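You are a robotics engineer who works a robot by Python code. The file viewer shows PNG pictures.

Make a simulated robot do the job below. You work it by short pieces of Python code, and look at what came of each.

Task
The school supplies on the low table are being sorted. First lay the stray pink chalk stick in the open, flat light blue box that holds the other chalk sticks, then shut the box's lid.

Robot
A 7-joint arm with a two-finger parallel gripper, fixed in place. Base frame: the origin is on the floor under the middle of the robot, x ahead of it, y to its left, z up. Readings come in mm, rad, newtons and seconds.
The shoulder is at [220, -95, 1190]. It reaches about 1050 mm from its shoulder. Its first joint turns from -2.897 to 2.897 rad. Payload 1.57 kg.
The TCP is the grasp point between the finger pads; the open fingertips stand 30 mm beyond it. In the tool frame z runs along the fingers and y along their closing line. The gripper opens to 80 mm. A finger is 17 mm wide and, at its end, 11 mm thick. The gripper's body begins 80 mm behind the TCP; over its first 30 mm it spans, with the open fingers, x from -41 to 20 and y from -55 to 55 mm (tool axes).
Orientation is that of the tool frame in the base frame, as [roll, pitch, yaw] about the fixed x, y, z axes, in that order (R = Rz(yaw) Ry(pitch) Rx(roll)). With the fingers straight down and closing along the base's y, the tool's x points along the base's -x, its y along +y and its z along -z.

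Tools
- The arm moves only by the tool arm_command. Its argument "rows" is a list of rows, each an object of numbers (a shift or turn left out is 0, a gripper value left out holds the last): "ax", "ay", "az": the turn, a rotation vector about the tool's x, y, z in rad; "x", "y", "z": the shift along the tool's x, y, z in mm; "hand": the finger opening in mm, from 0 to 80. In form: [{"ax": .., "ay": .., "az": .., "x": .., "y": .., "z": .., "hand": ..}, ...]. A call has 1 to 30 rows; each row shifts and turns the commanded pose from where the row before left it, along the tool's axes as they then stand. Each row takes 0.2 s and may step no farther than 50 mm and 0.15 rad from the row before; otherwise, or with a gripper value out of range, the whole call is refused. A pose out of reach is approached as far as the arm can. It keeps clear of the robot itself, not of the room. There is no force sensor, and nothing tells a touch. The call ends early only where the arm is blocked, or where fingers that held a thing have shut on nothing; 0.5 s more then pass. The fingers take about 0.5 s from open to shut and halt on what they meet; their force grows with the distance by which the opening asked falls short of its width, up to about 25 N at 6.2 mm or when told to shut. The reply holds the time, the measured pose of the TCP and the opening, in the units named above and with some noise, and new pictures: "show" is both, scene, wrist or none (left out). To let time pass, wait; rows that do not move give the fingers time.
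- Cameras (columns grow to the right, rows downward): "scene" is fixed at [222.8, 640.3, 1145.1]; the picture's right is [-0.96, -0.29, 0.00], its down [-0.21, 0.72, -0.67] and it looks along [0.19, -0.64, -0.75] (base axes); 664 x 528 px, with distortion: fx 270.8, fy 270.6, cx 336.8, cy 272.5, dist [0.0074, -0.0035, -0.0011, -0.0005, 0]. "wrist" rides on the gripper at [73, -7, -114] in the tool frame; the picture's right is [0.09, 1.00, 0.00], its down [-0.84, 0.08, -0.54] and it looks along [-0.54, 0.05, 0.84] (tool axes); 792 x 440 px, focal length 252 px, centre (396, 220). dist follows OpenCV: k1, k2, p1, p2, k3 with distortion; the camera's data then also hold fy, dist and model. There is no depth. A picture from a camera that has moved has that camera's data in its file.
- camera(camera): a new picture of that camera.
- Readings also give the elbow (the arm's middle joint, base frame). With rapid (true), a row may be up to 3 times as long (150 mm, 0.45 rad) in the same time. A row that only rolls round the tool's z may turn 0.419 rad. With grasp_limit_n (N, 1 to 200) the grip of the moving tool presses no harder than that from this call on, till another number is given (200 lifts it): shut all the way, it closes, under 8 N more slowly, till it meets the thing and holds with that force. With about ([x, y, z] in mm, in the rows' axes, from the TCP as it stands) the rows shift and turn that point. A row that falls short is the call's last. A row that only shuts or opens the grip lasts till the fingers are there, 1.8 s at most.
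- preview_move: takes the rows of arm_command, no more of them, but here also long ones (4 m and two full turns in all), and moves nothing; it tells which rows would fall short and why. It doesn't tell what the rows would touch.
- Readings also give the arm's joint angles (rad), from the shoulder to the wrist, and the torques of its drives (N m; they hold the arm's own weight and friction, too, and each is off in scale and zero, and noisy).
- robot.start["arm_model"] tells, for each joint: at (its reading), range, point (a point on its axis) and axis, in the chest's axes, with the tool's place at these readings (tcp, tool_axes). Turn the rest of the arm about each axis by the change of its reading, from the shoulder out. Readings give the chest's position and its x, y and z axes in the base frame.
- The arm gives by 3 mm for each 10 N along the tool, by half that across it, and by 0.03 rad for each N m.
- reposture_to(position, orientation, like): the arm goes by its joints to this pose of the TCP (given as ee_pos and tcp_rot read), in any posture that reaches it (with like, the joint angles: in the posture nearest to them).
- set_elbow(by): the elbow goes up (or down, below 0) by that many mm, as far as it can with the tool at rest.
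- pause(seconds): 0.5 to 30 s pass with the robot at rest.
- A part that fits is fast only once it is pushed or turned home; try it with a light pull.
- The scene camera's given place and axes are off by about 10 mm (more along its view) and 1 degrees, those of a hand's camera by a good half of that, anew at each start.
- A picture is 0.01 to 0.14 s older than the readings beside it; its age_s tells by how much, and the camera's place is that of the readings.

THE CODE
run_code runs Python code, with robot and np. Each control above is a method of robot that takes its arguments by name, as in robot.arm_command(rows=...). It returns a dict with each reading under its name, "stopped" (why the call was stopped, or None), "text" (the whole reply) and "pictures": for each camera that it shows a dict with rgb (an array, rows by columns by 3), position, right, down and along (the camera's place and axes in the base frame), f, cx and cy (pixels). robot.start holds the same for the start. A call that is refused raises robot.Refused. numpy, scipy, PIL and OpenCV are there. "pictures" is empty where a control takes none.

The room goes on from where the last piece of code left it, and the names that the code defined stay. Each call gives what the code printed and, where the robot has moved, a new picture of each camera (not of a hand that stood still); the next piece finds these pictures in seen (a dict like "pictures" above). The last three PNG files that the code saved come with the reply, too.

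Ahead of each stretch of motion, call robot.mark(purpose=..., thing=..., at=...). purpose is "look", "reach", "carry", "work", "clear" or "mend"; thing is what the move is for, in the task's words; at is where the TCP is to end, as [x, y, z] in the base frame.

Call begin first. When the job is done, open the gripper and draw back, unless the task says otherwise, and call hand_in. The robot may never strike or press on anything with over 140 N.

Request:
begin()

```text
The code runs in /workdir/runs/start0.
time: 0.0
ee_pos: [529.4, 100.0, 831.6]
tcp_rot: [3.141, 0.002, -3.141]
finger_gap: 80.0
joint angles: [-0.545, 0.881, 0.005, 2.334, 0.005, -0.077, 0.579]
joint torques: [-0.8, -23.18, 0.89, -0.92, 0.01, 0.03, -0.15]
elbow: [527.9, 91.5, 1433.5]
chest position: [207.4, -0.8, 1195.9]
chest axes: [[0.9999, 0.0001, 0.0107], [0.0, 1.0, -0.0006], [-0.0107, 0.0006, 0.9999]]
at 0 s; pictures: scene, wrist
```

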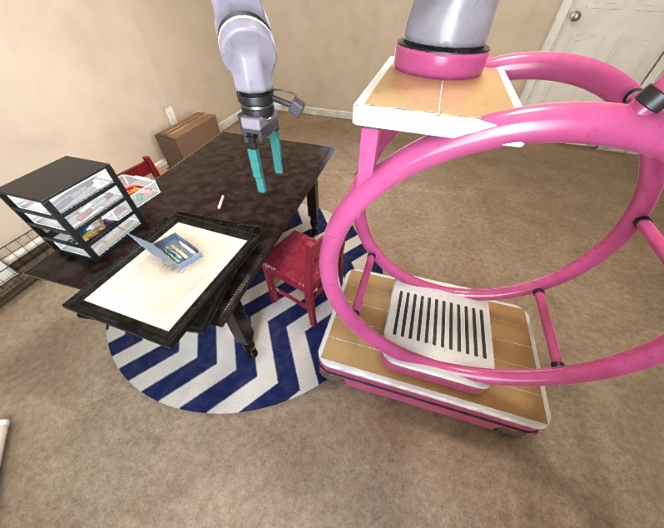

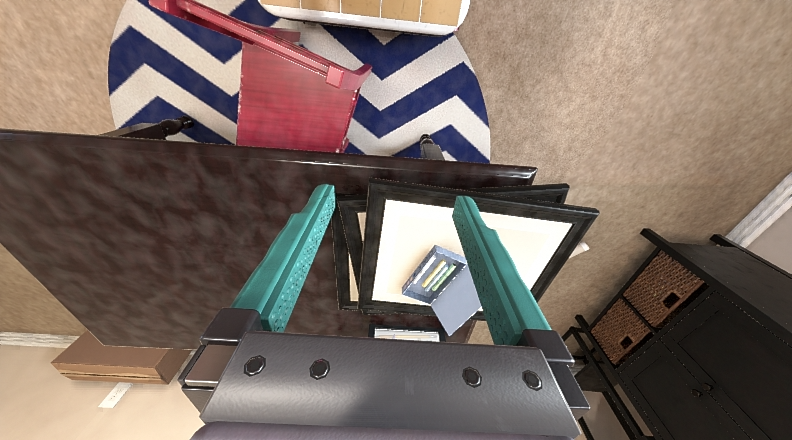

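```python
from PIL import Image
import cv2
s=robot.start
print({k:v for k,v in s.items() if k not in('pictures',)})
for k,p in s['pictures'].items():
    print(k,{a:b for a,b in p.items() if a!='rgb'})
def crop(p,box,sc,name):
    im=Image.fromarray(p['rgb'] if isinstance(p,dict) else p).crop(box)
    im=im.resize((im.width*sc,im.height*sc),Image.BICUBIC); im.save(name)
crop(s['pictures']['scene'],(100,170,260,300),7,'a.png')
crop(s['pictures']['wrist'],(380,220,510,350),8,'b.png')
```

```text
{'stopped': None, 'text': 'time: 0.0\nee_pos: [529.4, 100.0, 831.6]\ntcp_rot: [3.141, 0.002, -3.141]\nfinger_gap: 80.0\njoint angles: [-0.545, 0.881, 0.005, 2.334, 0.005, -0.077, 0.579]\njoint torques: [-0.8, -23.18, 0.89, -0.92, 0.01, 0.03, -0.15]\nelbow: [527.9, 91.5, 1433.5]\nchest position: [207.4, -0.8, 1195.9]\nchest axes: [[0.9999, 0.0001, 0.0107], [0.0, 1.0, -0.0006], [-0.0107, 0.0006, 0.9999]]', 'time': 0.0, 'ee_pos': [529.4, 100.0, 831.6], 'tcp_rot': [3.141, 0.002, -3.141], 'finger_gap': 80.0, 'joint angles': [-0.545, 0.881, 0.005, 2.334, 0.005, -0.077, 0.579], 'joint torques': [-0.8, -23.18, 0.89, -0.92, 0.01, 0.03, -0.15], 'elbow': [527.9, 91.5, 1433.5], 'chest position': [207.4, -0.8, 1195.9], 'chest axes': [[0.9999, 0.0001, 0.0107], [0.0, 1.0, -0.0006], [-0.0107, 0.0006, 0.9999]], 'arm_model': {'at': [-0.54384, 0.88226, 0.00541, 2.33316, 0.00506, -0.07592, 0.57962], 'range': [[-2.86234, 2.86234], [-1.46608, 2.05949], [-2.56563, 2.56563], [0.03491, 2.56563], [-2.86234, 2.86234], [-2.86234, 2.86234], [-3.00197, 3.00197]], 'point': [[11.1, -95.6, -155.9], [12.7, -95.7, -5.9], [99.7, -43.7, 76.0], [324.4, 91.3, 235.7], [349.5, 108.1, 109.5], [329.7, 99.1, -151.7], [328.3, 99.2, -221.7]], 'axis': [[-0.0107, 0.0006, -0.9999], [-0.5174, 0.8557, 0.0061], [0.6675, 0.3991, 0.6286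], [-0.5202, 0.854, 0.0102], [-0.0758, -0.0343, -0.9965], [-0.4847, 0.7246, -0.49], [-0.0202, 0.0007, -0.9998]], 'slides': [False, False, False, False, False, False, False], 'tcp': [325.1, 99.3, -376.6], 'tool_axes': [[-0.9998, -0.0006, 0.0202], [-0.0006, 1.0, 0.0007], [-0.0202, 0.0007, -0.9998]]}}
scene {'position': array([ 222.8,  640.3, 1145.1]), 'right': array([-0.9585, -0.2851,  0.    ]), 'down': array([-0.2129,  0.7157, -0.6651]), 'along': array([ 0.1896, -0.6375, -0.7467]), 'f': 270.8, 'cx': 336.8, 'cy': 272.5, 'fy': 270.6, 'dist': array([ 0.0074, -0.0035, -0.0011, -0.0005,  0.    ]), 'model': 'radial', 'age_s': 0.057}
wrist {'position': array([455.1,  92. , 945.4]), 'right': array([-9.330e-02,  9.956e-01,  4.000e-04]), 'down': array([0.836 , 0.0781, 0.5432]), 'along': array([ 0.5408,  0.051 , -0.8397]), 'f': 252.1, 'cx': 396.0, 'cy': 220.0, 'age_s': 0.031}
at 0 s; pictures: a.png, b.png
```

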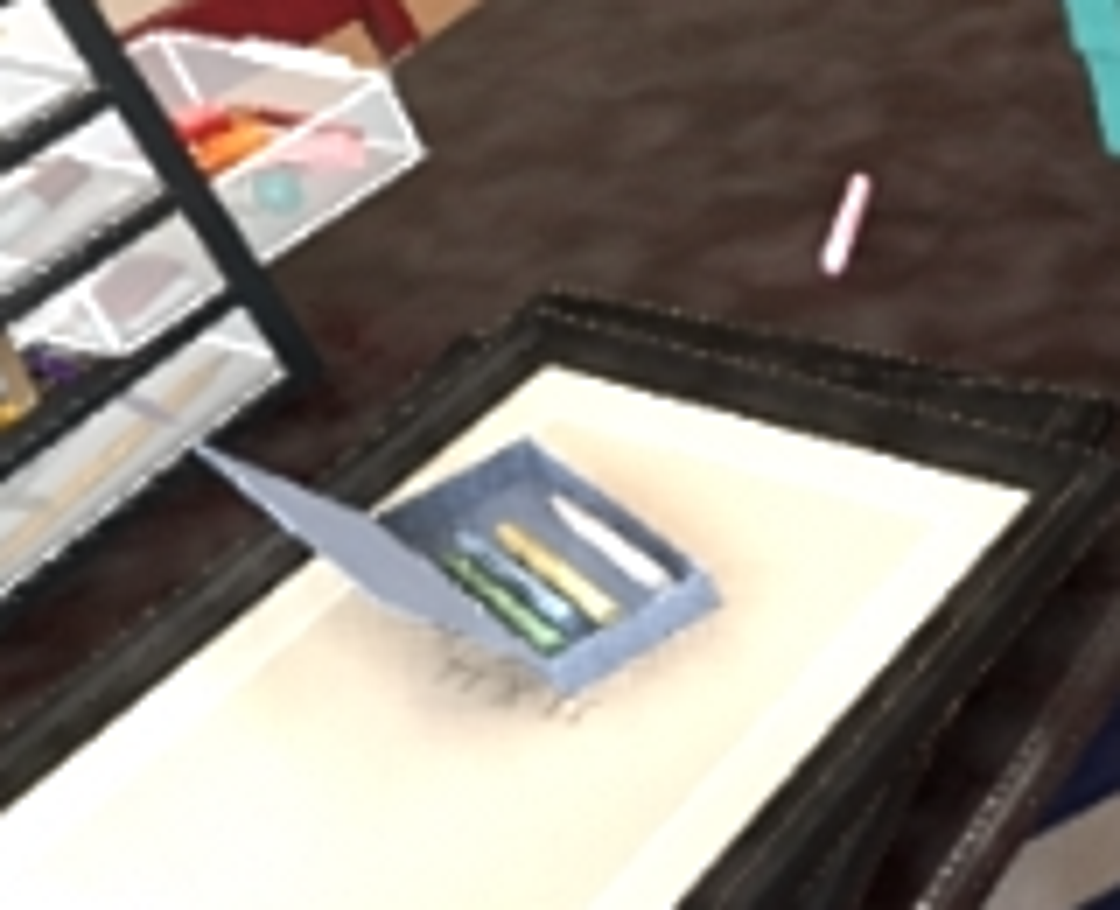

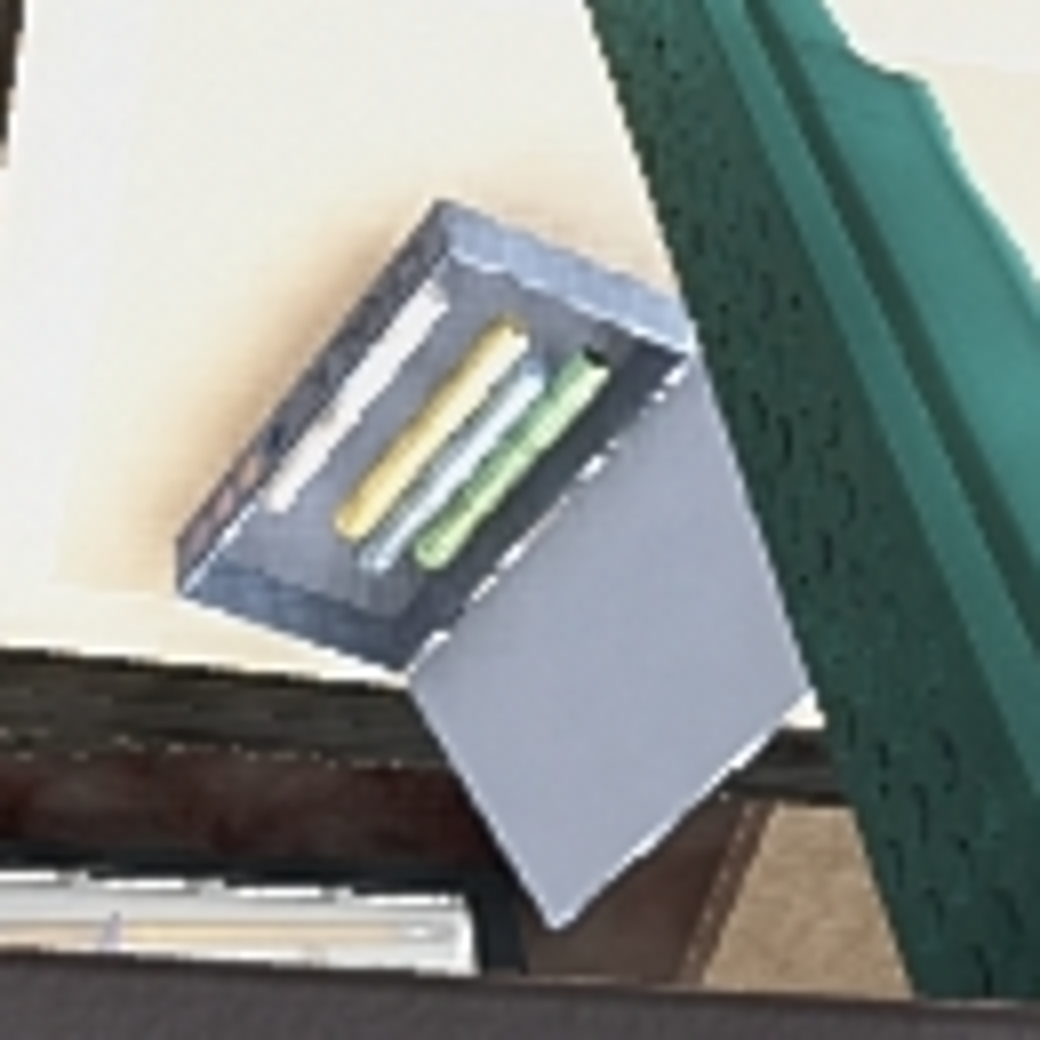

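```python
from scipy.spatial.transform import Rotation as Rot
np.set_printoptions(precision=2,suppress=True)
def ray(p,u,v):
    if 'dist' in p:
        K=np.array([[p['f'],0,p['cx']],[0,p.get('fy',p['f']),p['cy']],[0,0,1]])
        x,y=cv2.undistortPoints(np.array([[[u,v]]],float),K,np.array(p['dist']))[0,0]
    else:
        x,y=(u-p['cx'])/p['f'],(v-p['cy'])/p['f']
    d=p['right']*x+p['down']*y+p['along']
    return np.array(p['position'],float),d/np.linalg.norm(d)
def proj(p,X):
    d=np.array(X,float)-p['position']
    c=np.array([d@p['right'],d@p['down'],d@p['along']])
    K=np.array([[p['f'],0,p['cx']],[0,p.get('fy',p['f']),p['cy']],[0,0,1]])
    return cv2.projectPoints(c.reshape(1,3),np.zeros(3),np.zeros(3),K,np.array(p.get('dist',np.zeros(5)),float))[0].ravel()
def tri(rays):
    A=np.zeros((3,3));b=np.zeros(3)
    for o,d in rays:
        M=np.eye(3)-np.outer(d,d);A+=M;b+=M@o
    X=np.linalg.solve(A,b)
    return X,[round(float(np.linalg.norm(np.cross(X-o,d))),1) for o,d in rays]
def onz(p,u,v,z):
    o,d=ray(p,u,v);return o+d*(z-o[2])/d[2]
S0=s['pictures']['scene'];W0=s['pictures']['wrist']
cs=lambda x,y:(100+(x+.5)/7-.5,170+(y+.5)/7-.5)
cw=lambda x,y:(380+(x+.5)/8-.5,220+(y+.5)/8-.5)
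for n,a,b in [('A',(530,437),(183,595)),('B',(703,568),(452,255)),('C',(548,662),(697,350)),('D',(375,515),(408,682)),('E',(197,447),(555,930)),('F',(385,598),(812,692)),('Bb',(722,600),(440,200))]:
    print(n,tri([ray(S0,*cs(*a)),ray(W0,*cw(*b))]))
crop(S0,(0,100,350,380),4,'a.png')
crop(W0,(200,130,620,360),3,'b.png')
```

```text
A (array([893.33, 147.09, 580.62]), [11.9, 11.9])
B (array([765.48, 198.26, 583.25]), [11.5, 11.5])
C (array([790.75, 263.83, 583.21]), [12.2, 12.2])
D (array([919.24, 212.96, 583.6 ]), [11.6, 11.6])
E (array([938.39, 247.62, 643.98]), [11.4, 11.4])
F (array([829.86, 286.68, 638.31]), [1.1, 1.1])
Bb (array([764.24, 197.74, 564.37]), [11.7, 11.7])
at 0 s; pictures: a.png, b.png
```

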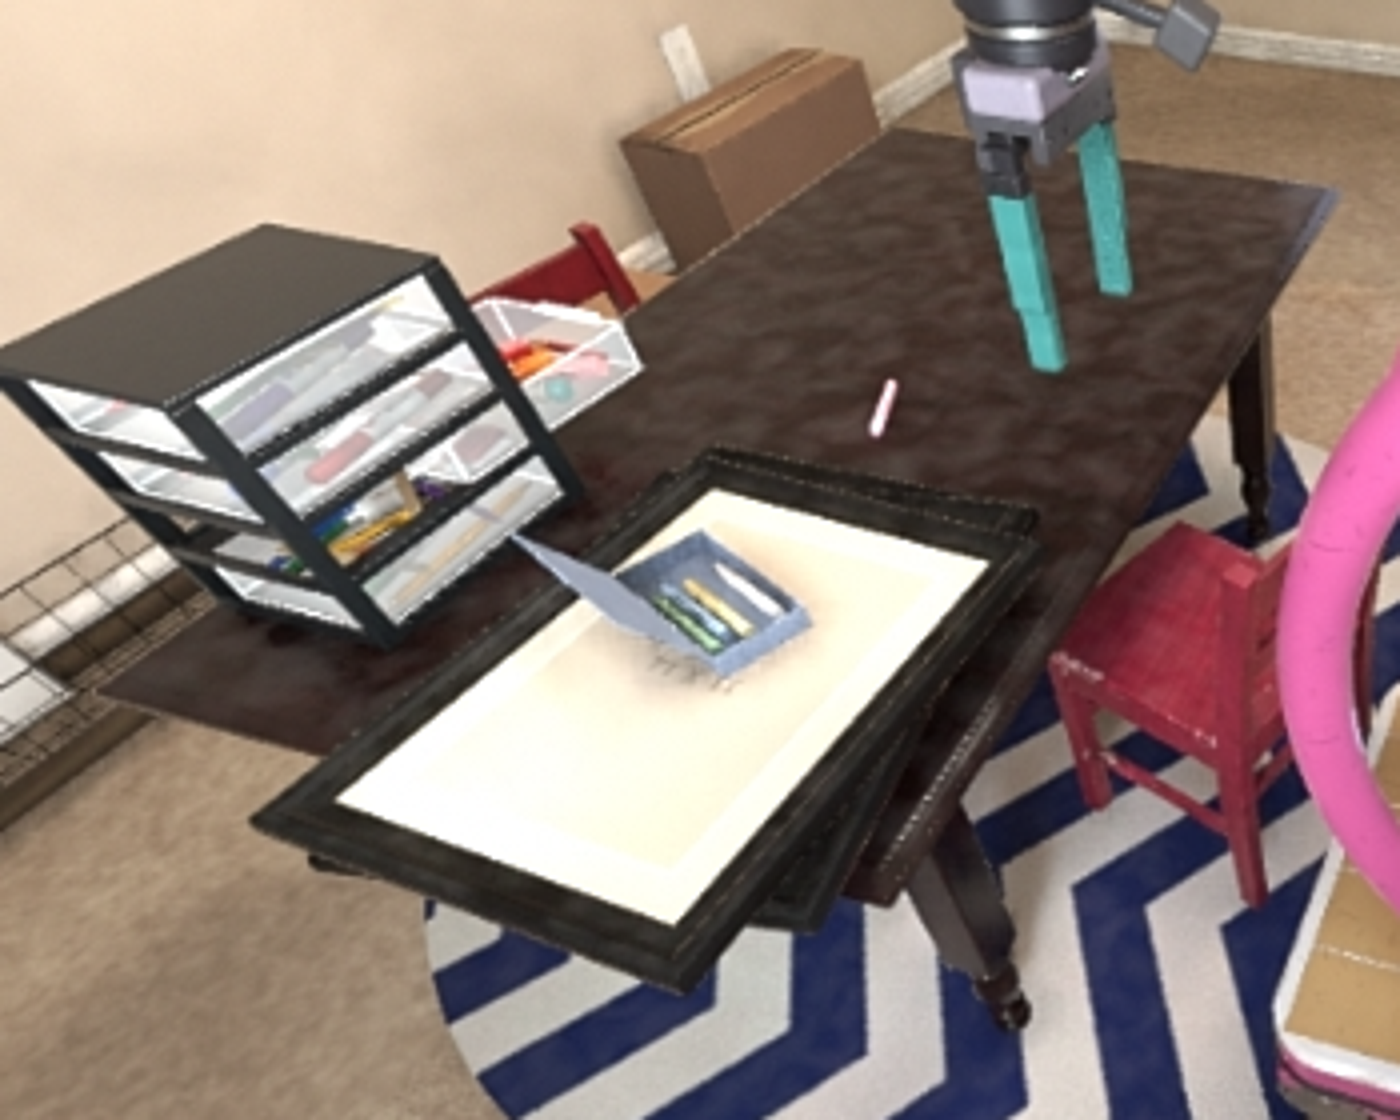

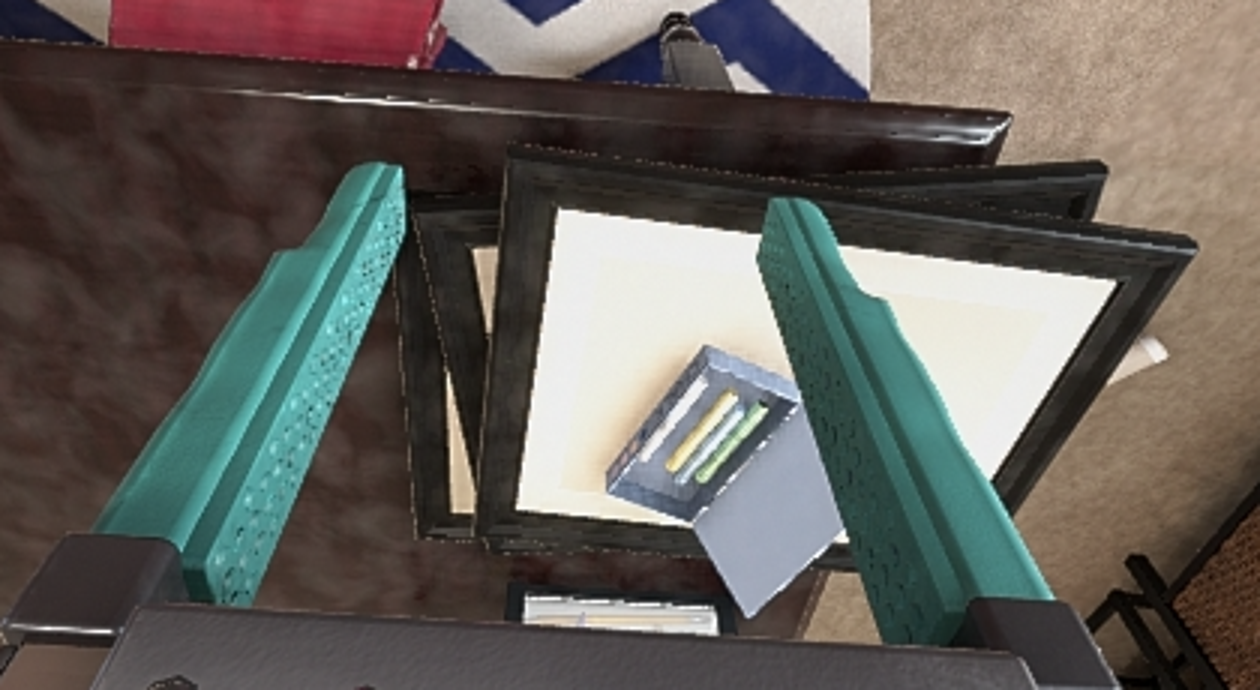

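```python
cs2=lambda x,y:((x+.5)/4-.5,100+(y+.5)/4-.5)
cw2=lambda x,y:(200+(x+.5)/3-.5,130+(y+.5)/3-.5)
for n,a,b in [('paper1',(988,562),(558,208)),('paper2',(715,489),(517,510)),('paper3',(676,922),(1116,280)),('tabcorner',(885,865),(1005,128)),('fr1',(1040,541),(510,155)),('fr3',(685,975),(1197,247))]:
    print(n,tri([ray(S0,*cs2(*a)),ray(W0,*cw2(*b))]))
for z in (480,500,520,540):
    a=onz(S0,*cs(860,178),z);b=onz(S0,*cs(832,270),z);print(z,a,b,np.linalg.norm(a-b),proj(W0,a),proj(W0,b))
for y in(-45,45):
    X=np.array([529.4,100+y,801.6]);print(proj(S0,X),proj(W0,X))
crop(S0,(230,80,320,200),9,'a.png')
crop(S0,(205,185,240,220),24,'b.png')
```

```text
paper1 (array([672.39,  96.42, 564.82]), [11.8, 11.8])
paper2 (array([943.63,  81.09, 559.91]), [12.0, 12.0])
paper3 (array([689.31, 439.62, 565.87]), [11.4, 11.4])
tabcorner (array([612.39, 353.11, 534.74]), [12.6, 12.6])
fr1 (array([638.17,  68.89, 573.49]), [12.2, 12.2])
fr3 (array([657.32, 468.78, 572.74]), [10.1, 10.1])
480 [1003.77 -221.55  480.  ] [ 965.5  -130.61  480.  ] 98.66598935492854 [259.52 288.1 ] [292.37 280.19]
500 [ 980.28 -195.63  500.  ] [ 943.16 -107.42  500.  ] 95.6990373370387 [264.52 288.44] [297.91 280.44]
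520 [ 956.8  -169.72  520.  ] [920.83 -84.24 520.  ] 92.73208531914875 [269.97 288.81] [303.96 280.71]
540 [ 933.31 -143.8   540.  ] [898.5  -61.06 540.  ] 89.76513330125901 [275.95 289.21] [310.59 281.01]
[286.66 171.62] [326.53 190.06]
[271.07 190.18] [466.53 201.73]
at 0 s; pictures: a.png, b.png
```

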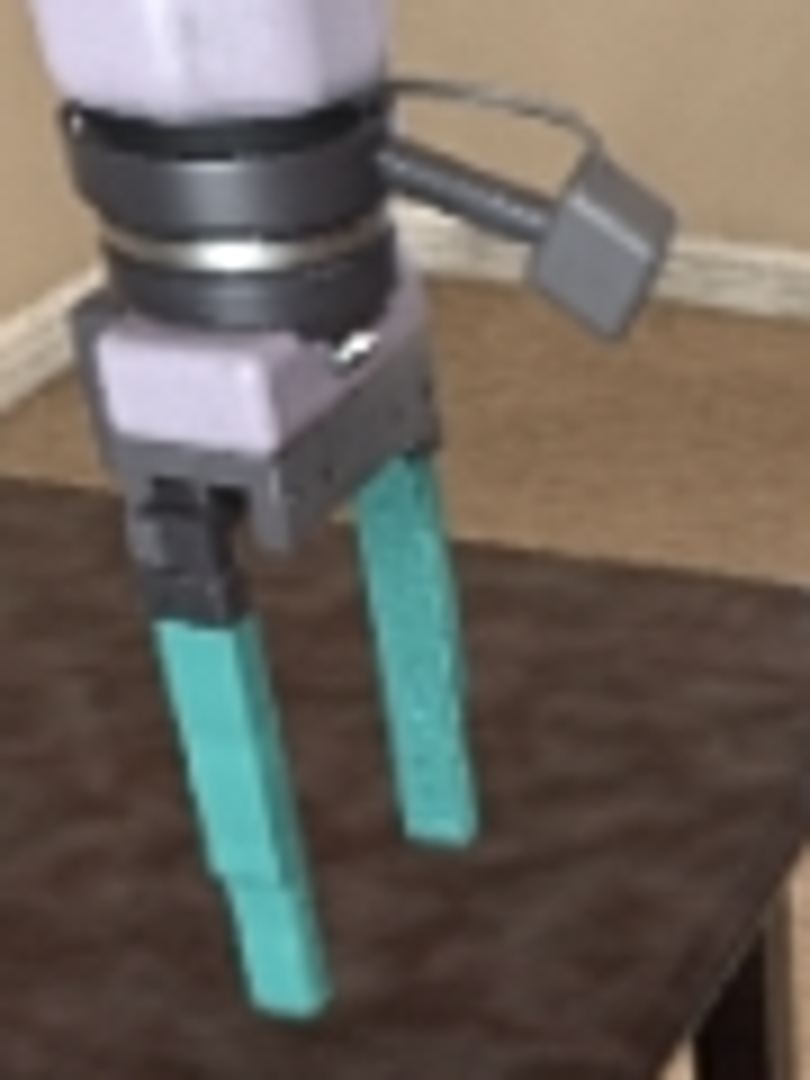

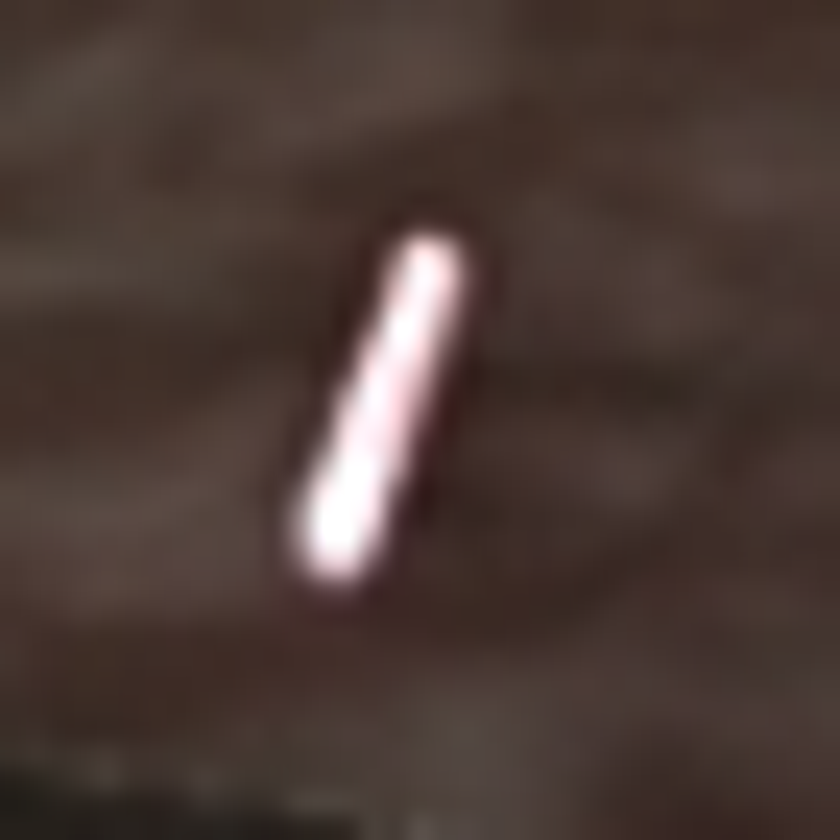

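```python
from scipy.optimize import least_squares
def pose(r): return np.array(r['ee_pos'],float),Rot.from_euler('xyz',r['tcp_rot']).as_matrix()
P0,R0=pose(s)
def camR(p): return np.stack([p['right'],p['down'],p['along']],1)
print(R0.T@(W0['position']-P0),R0.T@camR(W0))
for X in [(8.5,-40,30),(-8.5,-40,30),(8.5,40,30),(-8.5,40,30),(8.5,51,30),(8.5,-51,30),(0,0,0),(0,0,25)]:
    print(X,proj(W0,P0+R0@np.array(X)))
crop(W0,(300,170,350,220),16,'a.png')
crop(W0,(440,180,490,230),16,'b.png')
```

```text
[  74.08   -7.89 -113.95] [[ 0.09 -0.84 -0.54]
 [ 1.    0.08  0.05]
 [ 0.   -0.54  0.84]]
(8.5, -40, 30) [334.02 178.38]
(-8.5, -40, 30) [335.07 202.59]
(8.5, 40, 30) [462.05 189.33]
(-8.5, 40, 30) [456.08 212.36]
(8.5, 51, 30) [479.14 190.79]
(8.5, -51, 30) [315.9  176.83]
(0, 0, 0) [397.83 221.71]
(0, 0, 25) [397.58 199.77]
at 0 s; pictures: a.png, b.png
```

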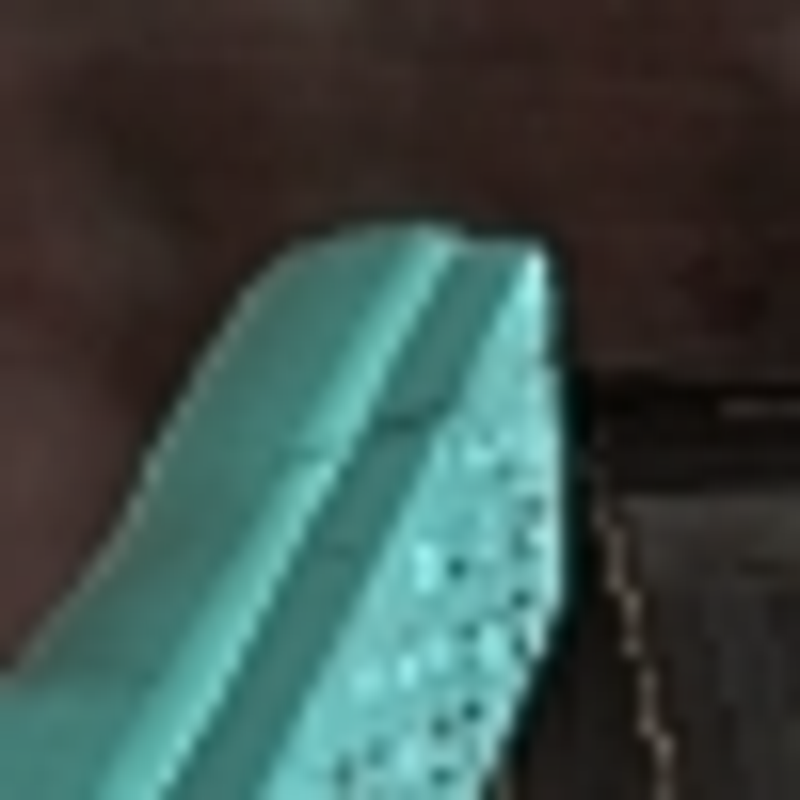

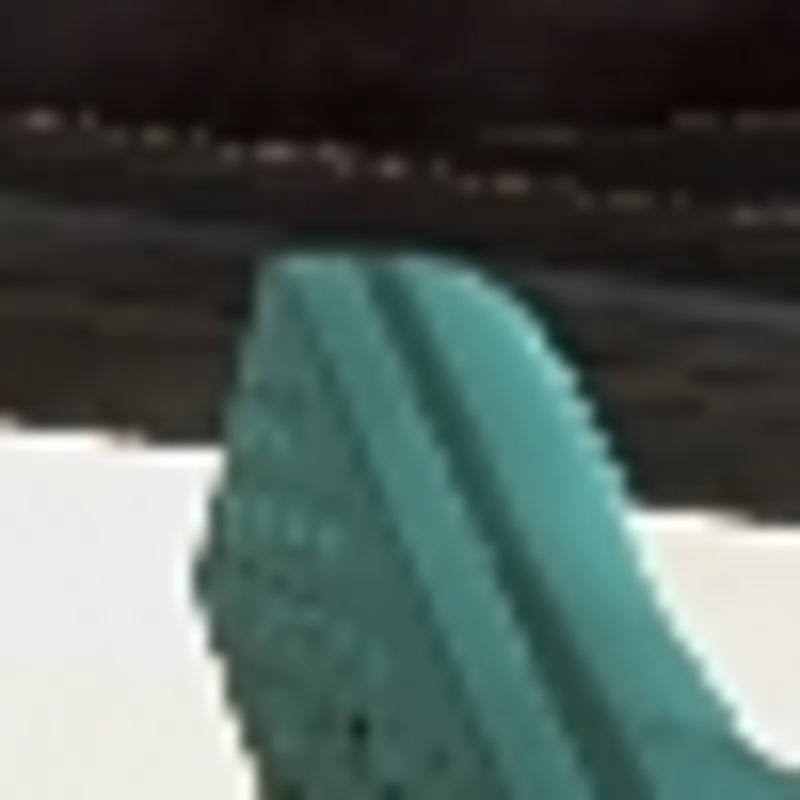

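```python
def corr(p,d):
    q=dict(p);R=camR(p);R2=R@Rot.from_rotvec(d[3:6]).as_matrix()
    q['position']=p['position']+R@d[:3];q['right'],q['down'],q['along']=R2.T
    return q
views={'S':('s',S0),'W0':('w',W0)}
obs={}
for n,a,b in [('A',(530,437),(183,595)),('B',(703,568),(452,255)),('C',(548,662),(697,350)),('D',(375,515),(408,682)),('E',(197,447),(555,930)),('Bb',(722,600),(440,200))]:
    obs[n]={'S':cs(*a),'W0':cw(*b)}
for n,a,b in [('paper1',(988,562),(558,208)),('paper2',(715,489),(517,510)),('paper3',(676,922),(1116,280)),('tabcorner',(885,865),(1005,128))]:
    obs[n]={'S':cs2(*a),'W0':cw2(*b)}
known=[('S',P0+R0@np.array([0,-44,30]),(278.4,172.6),1.),('S',P0+R0@np.array([0,46,30]),(261.8,191.5),1.)]
for X,uv in [((7.8,-40,30),(333.6,184.7)),((-7.8,-40,30),(334.7,207.0)),((7.8,40,30),(456.3,195.7)),((-7.8,40,30),(451.7,215.8))]:
    known.append(('W0',P0+R0@np.array(X),uv,1.))
def bundle(verbose=True):
    global dS,dW,PT,V
    names=[n for n in obs if len(obs[n])>1]
    wv=[k for k in views if views[k][0]=='w']
    X0=[tri([ray(views[v][1],*uv) for v,uv in obs[n].items()])[0] for n in names]
    nb=12+6*len(wv)
    def cams(x):
        c={}
        for k,(t,p) in views.items():
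            if t=='s': c[k]=corr(p,x[:6])
            else:
                i=12+6*wv.index(k); c[k]=corr(p,x[6:12]+x[i:i+6])
        return c
    def res(x):
        c=cams(x)
        r=list(x[:6]/np.array([8,8,14,.015,.015,.015]))+list(x[6:12]/np.array([4,4,6,.009,.009,.009]))
        r+=list(x[12:nb]/np.tile([.5,.5,.5,.002,.002,.002],len(wv)))
        for i,n in enumerate(names):
            for v,uv in obs[n].items(): r+=list((proj(c[v],x[nb+3*i:nb+3+3*i])-uv)/.7)
        for v,X,uv,sg in known: r+=list((proj(c[v],X)-uv)/sg)
        return np.array(r)
    o=least_squares(res,np.r_[np.zeros(nb),np.ravel(X0)],x_scale='jac',loss='soft_l1',f_scale=2)
    x=o.x;dS=x[:6];dW=x[6:12];V=cams(x)
    cov=np.sqrt(np.diag(np.linalg.inv(o.jac.T@o.jac)))
    PT={n:x[nb+3*i:nb+3+3*i] for i,n in enumerate(names)}
    print('dS',dS[:3],np.degrees(dS[3:]),'dW',dW[:3],np.degrees(dW[3:]),'cost',o.cost)
    for i,n in enumerate(names): print(n,PT[n],'sd',cov[nb+3*i:nb+3+3*i],{v:np.round(proj(V[v],PT[n])-uv,1).tolist() for v,uv in obs[n].items()})
    print([np.round(proj(V[v],X)-uv,1).tolist() for v,X,uv,sg in known])
bundle()
for z in (500,510,520,530,540):
    a=onz(V['S'],205+430/24-.5,185+255/24-.5,z);b=onz(V['S'],205+330/24-.5,185+555/24-.5,z);print(z,a,b,np.linalg.norm(a-b),proj(V['W0'],a),proj(V['W0'],b))
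```

```text
dS [ 5.46 -2.42  2.49] [ 0.29  1.52 -0.75] dW [ 1.45 -3.18 -5.92] [-0.16  0.09  0.08] cost 4.107270612707523
A [858.41 145.44 595.49] sd [8.66 3.09 7.73] {'S': [0.0, 0.0], 'W0': [-0.0, 0.0]}
B [739.09 194.15 595.72] sd [5.7  2.7  6.66] {'S': [0.0, 0.0], 'W0': [0.0, 0.0]}
C [764.29 257.6  594.31] sd [6.21 3.37 6.83] {'S': [0.2, 0.2], 'W0': [-0.0, 0.2]}
D [884.48 208.51 597.13] sd [9.04 3.39 7.71] {'S': [-0.1, -0.1], 'W0': [0.0, -0.2]}
E [904.1  241.99 654.33] sd [9.05 3.55 6.57] {'S': [0.0, 0.0], 'W0': [-0.0, 0.0]}
Bb [737.83 193.6  577.33] sd [5.8  2.78 7.08] {'S': [-0.0, -0.0], 'W0': [-0.0, -0.0]}
paper1 [649.32  95.34 578.05] sd [4.29 2.36 6.9 ] {'S': [0.0, 0.0], 'W0': [0.0, 0.0]}
paper2 [903.16  83.06 577.94] sd [10.48  3.82  8.89] {'S': [-0.0, -0.0], 'W0': [0.0, -0.0]}
paper3 [668.63 429.54 574.93] sd [5.02 5.67 7.2 ] {'S': [-0.2, -0.1], 'W0': [-0.0, -0.2]}
tabcorner [593.34 345.46 544.24] sd [3.75 4.31 7.18] {'S': [0.4, 0.1], 'W0': [0.0, 0.3]}
[[-0.4, 0.1], [-0.1, -0.4], [-0.1, 0.6], [-0.2, -0.6], [0.4, -0.2], [-0.1, -0.2]]
500 [ 942.57 -202.81  500.  ] [ 909.47 -118.94  500.  ] 90.16556828635451 [259.   277.95] [291.48 270.53]
510 [ 931.34 -189.81  510.  ] [ 898.75 -107.24  510.  ] 88.7673211116975 [261.67 278.05] [294.43 270.58]
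520 [ 920.11 -176.81  520.  ] [888.04 -95.54 520.  ] 87.36907393704027 [264.47 278.16] [297.52 270.64]
530 [ 908.88 -163.81  530.  ] [877.32 -83.84 530.  ] 85.97082676238325 [267.39 278.27] [300.75 270.7 ]
540 [ 897.66 -150.81  540.  ] [866.61 -72.15 540.  ] 84.57257958772617 [270.46 278.39] [304.14 270.76]
at 0 s; pictures: none, as the robot has not moved
```

```python
def Rdown(deg):  # tool x heading in degrees
    a=np.radians(deg);x=np.array([np.cos(a),np.sin(a),0]);z=np.array([0,0,-1.]);return np.stack([x,np.cross(z,x),z],1)
cur=[P0.copy(),R0.copy(),80.]
def mkrows(poses):
    P,R,h=cur;rows=[]
    for P2,R2,h2 in poses:
        d=R.T@(P2-P);w=Rot.from_matrix(R.T@R2).as_rotvec()
        row=dict(x=float(d[0]),y=float(d[1]),z=float(d[2]),ax=float(w[0]),ay=float(w[1]),az=float(w[2]))
        if h2 is not None: row['hand']=float(h2)
        rows.append(row);P,R=P2,R2
    return rows
def line(P2,R2=None,h=None,step=35,astep=.11,nmin=2,frm=None):
    P,R=(cur[0],cur[1]) if frm is None else frm[:2]
    P2=np.array(P2,float);R2=R if R2 is None else R2
    w=Rot.from_matrix(R.T@R2).as_rotvec()
    n=max(nmin,int(np.ceil(1.3*max(np.linalg.norm(P2-P)/step,np.linalg.norm(w)/astep))))
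    out=[]
    for i in range(1,n+1):
        t=i/n;t=.45*t+.55*(3*t*t-2*t**3)
        out.append((P+(P2-P)*t,R@Rot.from_rotvec(w*t).as_matrix(),h))
    return out
log=[]
def go(poses,show='both',**kw):
    rows=mkrows(poses)
    r=robot.arm_command(rows=rows,show=show,**kw)
    cur[0],cur[1]=poses[-1][0].copy(),poses[-1][1].copy()
    P,R=pose(r);log.append(r)
    print('stopped',r['stopped'],'t',r['time'],'pos',P,'err',P-cur[0],'roterr',np.degrees(Rot.from_matrix(R@cur[1].T).as_rotvec()),'gap',r['finger_gap'],'\n q',r['joint angles'],'tau',r['joint torques'])
    return r
hover=np.array([868,-98,660.])
ps=line(hover,Rdown(111.5),40)
print(len(ps),robot.preview_move(rows=mkrows(ps))['text'])
mid=P0+(hover-P0)*.68+np.array([0,0,15])
robot.mark(purpose='reach',thing='pink chalk stick',at=[872,-100,577])
r=go(line(mid,Rdown(180-68.5*.68),60))
```

```text
16 every row is in reach
stopped None t 3.2 pos [758.2 -34.8 726.4] err [-1.45 -0.16 -3.51] roterr [0.15 0.26 0.02] gap 60.0 
 q [-0.145, 1.211, -0.049, 1.689, 0.124, 0.297, 0.674] tau [-1.28, -29.82, -0.31, -4.86, -0.15, 0.08, -0.23]
at 3 s; pictures: scene, wrist
```

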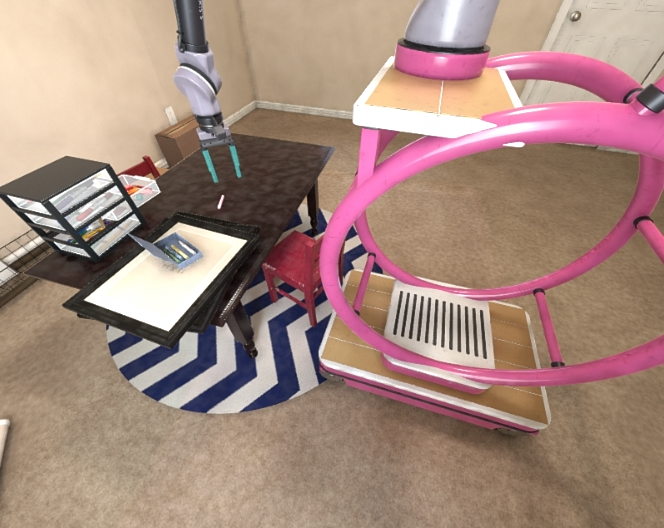

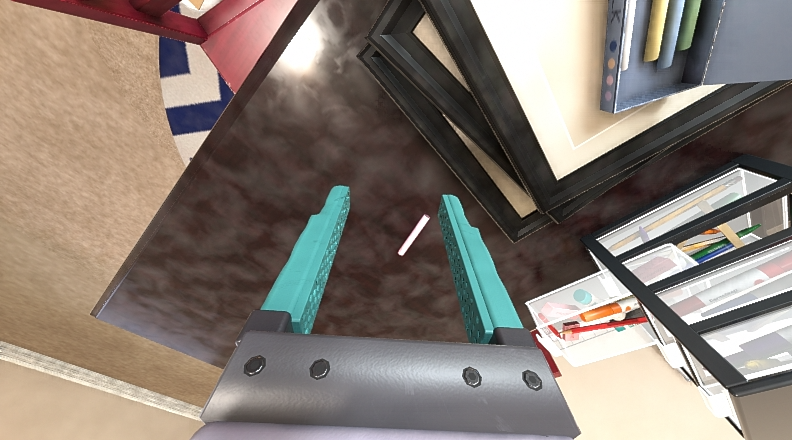

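```python
r1=r;W1=r['pictures']['wrist'];S1=r['pictures']['scene']
print(W1['position'],seen['wrist']['position'],W1['along'],seen['wrist']['along'])
crop(W1,(385,205,445,265),14,'a.png')
crop(W1,(540,0,792,200),5,'b.png')
crop(S1,(190,130,260,200),12,'c.png')
```

```text
[705.3  13.1 840.3] [705.3  13.1 840.3] [ 0.41 -0.36 -0.84] [ 0.41 -0.36 -0.84]
at 3 s; pictures: a.png, b.png, c.png
```

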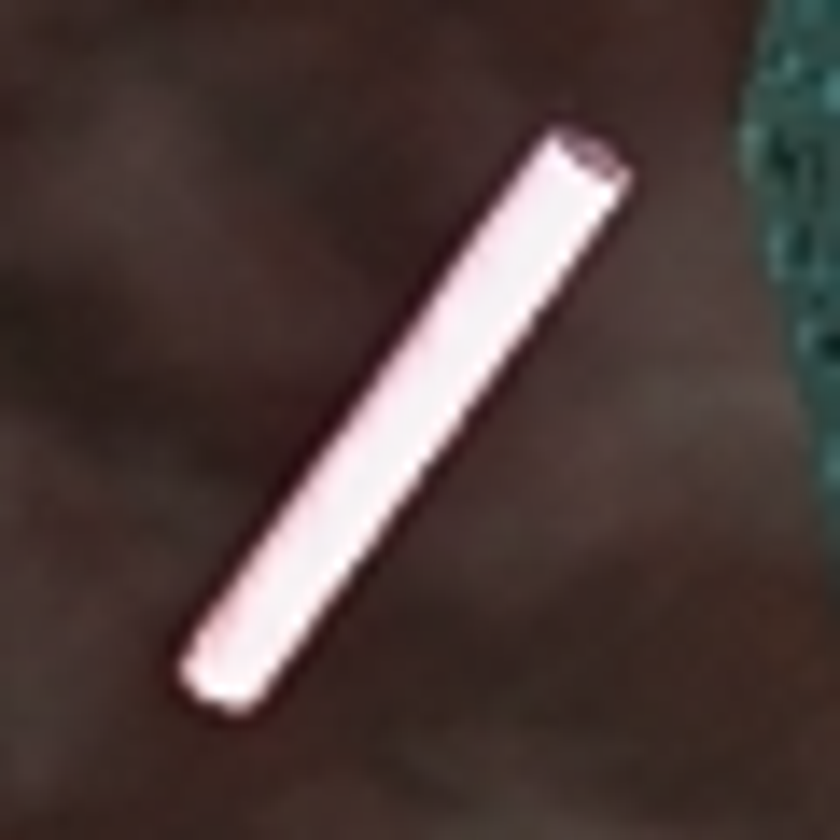

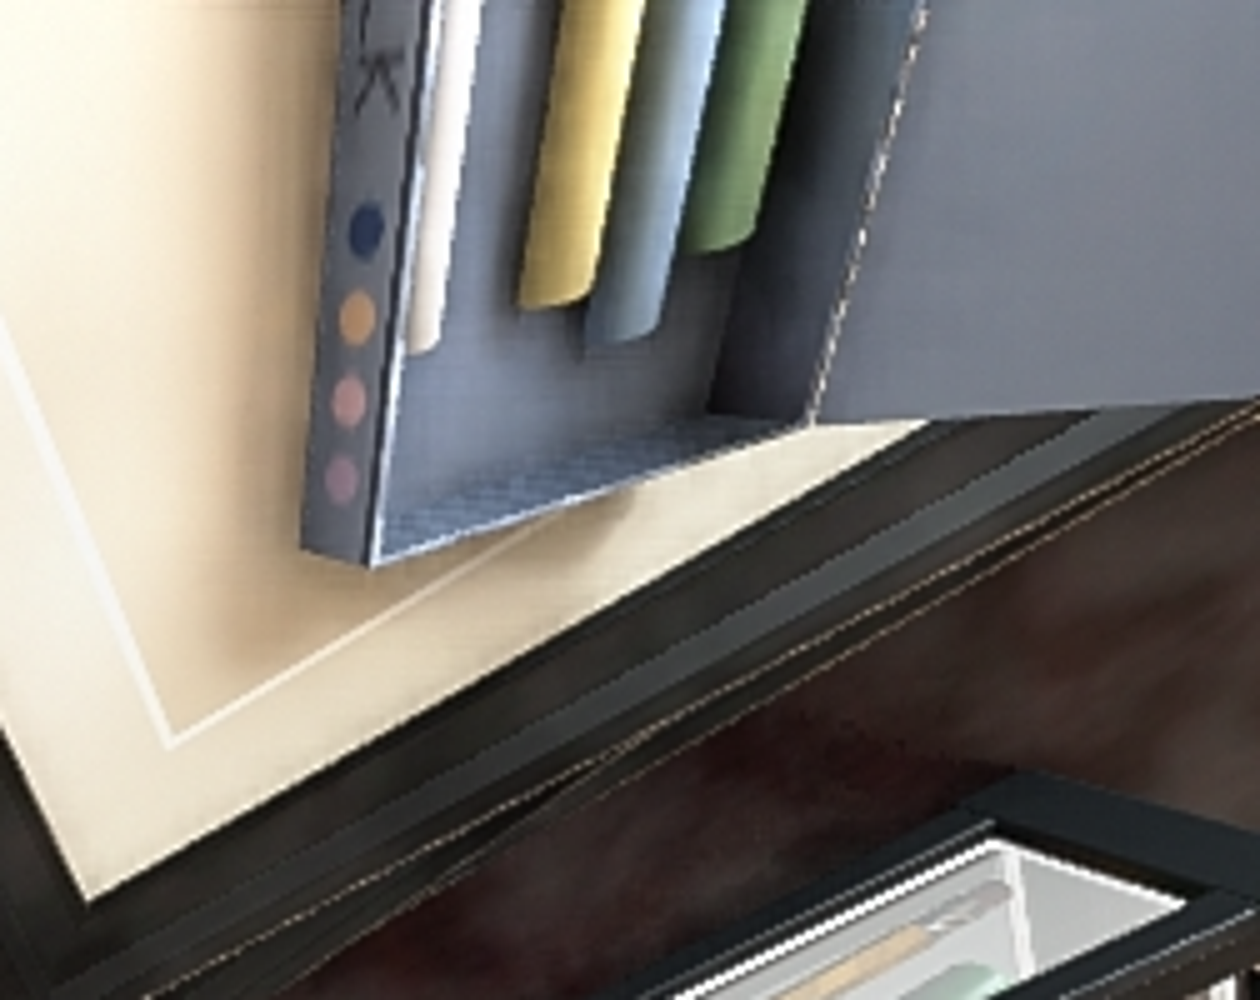

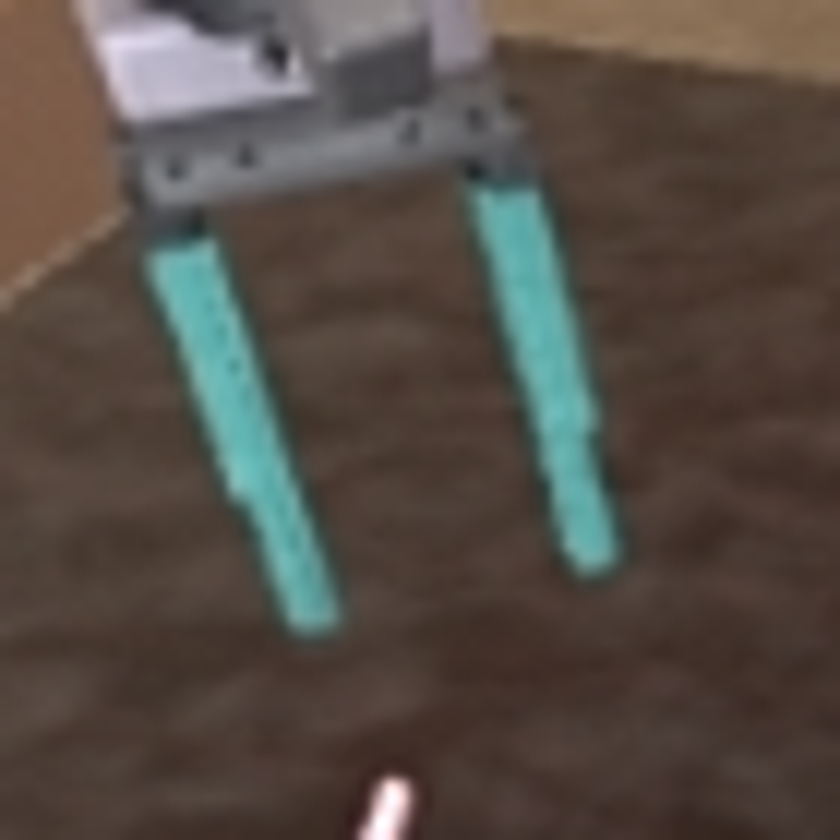

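```python
def C(x0,y0,sc): return lambda x,y:(x0+(x+.5)/sc-.5,y0+(y+.5)/sc-.5)
views['W1']=('w',W1)
c=C(540,0,5)
obs['A']['W1']=c(372,566);obs['D']['W1']=c(810,424);obs['paper2']['W1']=c(88,903)
obs['Ab']={'W1':c(300,547),'W0':cw(174,545)}
c=C(385,205,14);c2=C(205,185,24)
obs['ch1']={'W1':c(592,155),'S':c2(330,555)}
obs['ch2']={'W1':c(218,685),'S':c2(430,255)}
P1,R1=pose(r1);c=C(190,130,12)
known+= [('S',P1+R1@np.array([0,35,30]),c(317,622),1.),('S',P1+R1@np.array([0,-35,30]),c(595,565),1.)]
bundle()
d=PT['ch1']-PT['ch2'];print(np.linalg.norm(d),np.degrees(np.arctan2(d[1],d[0])),(PT['ch1']+PT['ch2'])/2)
```

```text
dS [ 9.75 -0.18 -5.47] [ 0.24  1.28 -0.69] dW [ 3.29 -4.11 -6.21] [-0.41 -0.53  0.03] cost 6.613938426247349
A [870.81 142.51 588.39] sd [2.89 2.28 3.26] {'S': [-0.3, 0.1], 'W0': [-0.2, 0.3], 'W1': [-0.1, -0.2]}
B [746.09 192.85 589.89] sd [3.3  2.31 3.94] {'S': [0.0, 0.0], 'W0': [0.0, 0.0]}
C [772.14 257.29 588.08] sd [3.56 2.77 4.01] {'S': [0.3, 0.2], 'W0': [-0.0, 0.3]}
D [896.24 206.72 590.02] sd [3.07 2.83 3.05] {'S': [-0.1, -0.0], 'W0': [-0.2, -0.3], 'W1': [0.1, 0.0]}
E [914.96 241.43 649.62] sd [4.79 2.86 3.77] {'S': [0.1, 0.1], 'W0': [-0.0, 0.1]}
Bb [745.07 192.17 570.95] sd [3.33 2.39 4.15] {'S': [-0.0, -0.0], 'W0': [-0.0, -0.0]}
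paper1 [654.27  92.58 572.12] sd [2.71 1.93 4.41] {'S': [0.1, 0.0], 'W0': [0.0, 0.0]}
paper2 [916.29  78.64 571.09] sd [3.93 2.08 4.05] {'S': [-0.3, -0.1], 'W0': [0.0, 0.1], 'W1': [-0.1, -0.1]}
paper3 [675.45 432.15 566.8 ] sd [3.17 4.32 4.31] {'S': [-0.1, -0.1], 'W0': [-0.0, -0.1]}
tabcorner [598.29 346.53 536.24] sd [2.52 3.56 4.41] {'S': [0.3, 0.1], 'W0': [0.0, 0.2]}
Ab [868.06 140.39 573.06] sd [3.54 2.65 4.42] {'W1': [0.0, 0.0], 'W0': [-0.0, -0.0]}
ch1 [875.09 -76.25 534.76] sd [4.67 3.12 6.76] {'W1': [-0.0, -0.0], 'S': [-0.1, -0.0]}
ch2 [ 899.77 -148.86  540.49] sd [6.6  5.77 8.66] {'W1': [0.0, 0.0], 'S': [0.1, -0.0]}
[[-0.4, 0.2], [0.0, -0.5], [0.0, 0.7], [0.0, -0.6], [0.4, -0.2], [0.0, -0.2], [0.9, -0.3], [0.1, -0.2]]
76.9127829287801 108.77551393418796 [ 887.43 -112.56  537.63]
at 3 s; pictures: none, as the robot has not moved
```

```python
robot.mark(purpose='reach',thing='pink chalk stick',at=[886,-110,567])
r=go(line([885,-109,622],Rdown(109.5),32))
r2=r;W2=r['pictures']['wrist'];S2=r['pictures']['scene']
crop(W2,(330,100,470,240),7,'a.png')
crop(S2,(190,150,260,220),12,'c.png')
```

```text
stopped None t 5.2 pos [ 883.3 -110.   621.2] err [-1.7 -1.  -0.8] roterr [-0.08 -0.12  0.16] gap 31.8 
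 q [-0.073, 1.604, -0.19, 0.99, 0.175, 0.679, 0.836] tau [-0.82, -34.81, -0.93, -6.55, 0.01, -0.12, -0.21]
at 5 s; pictures: scene, wrist, a.png, c.png
```

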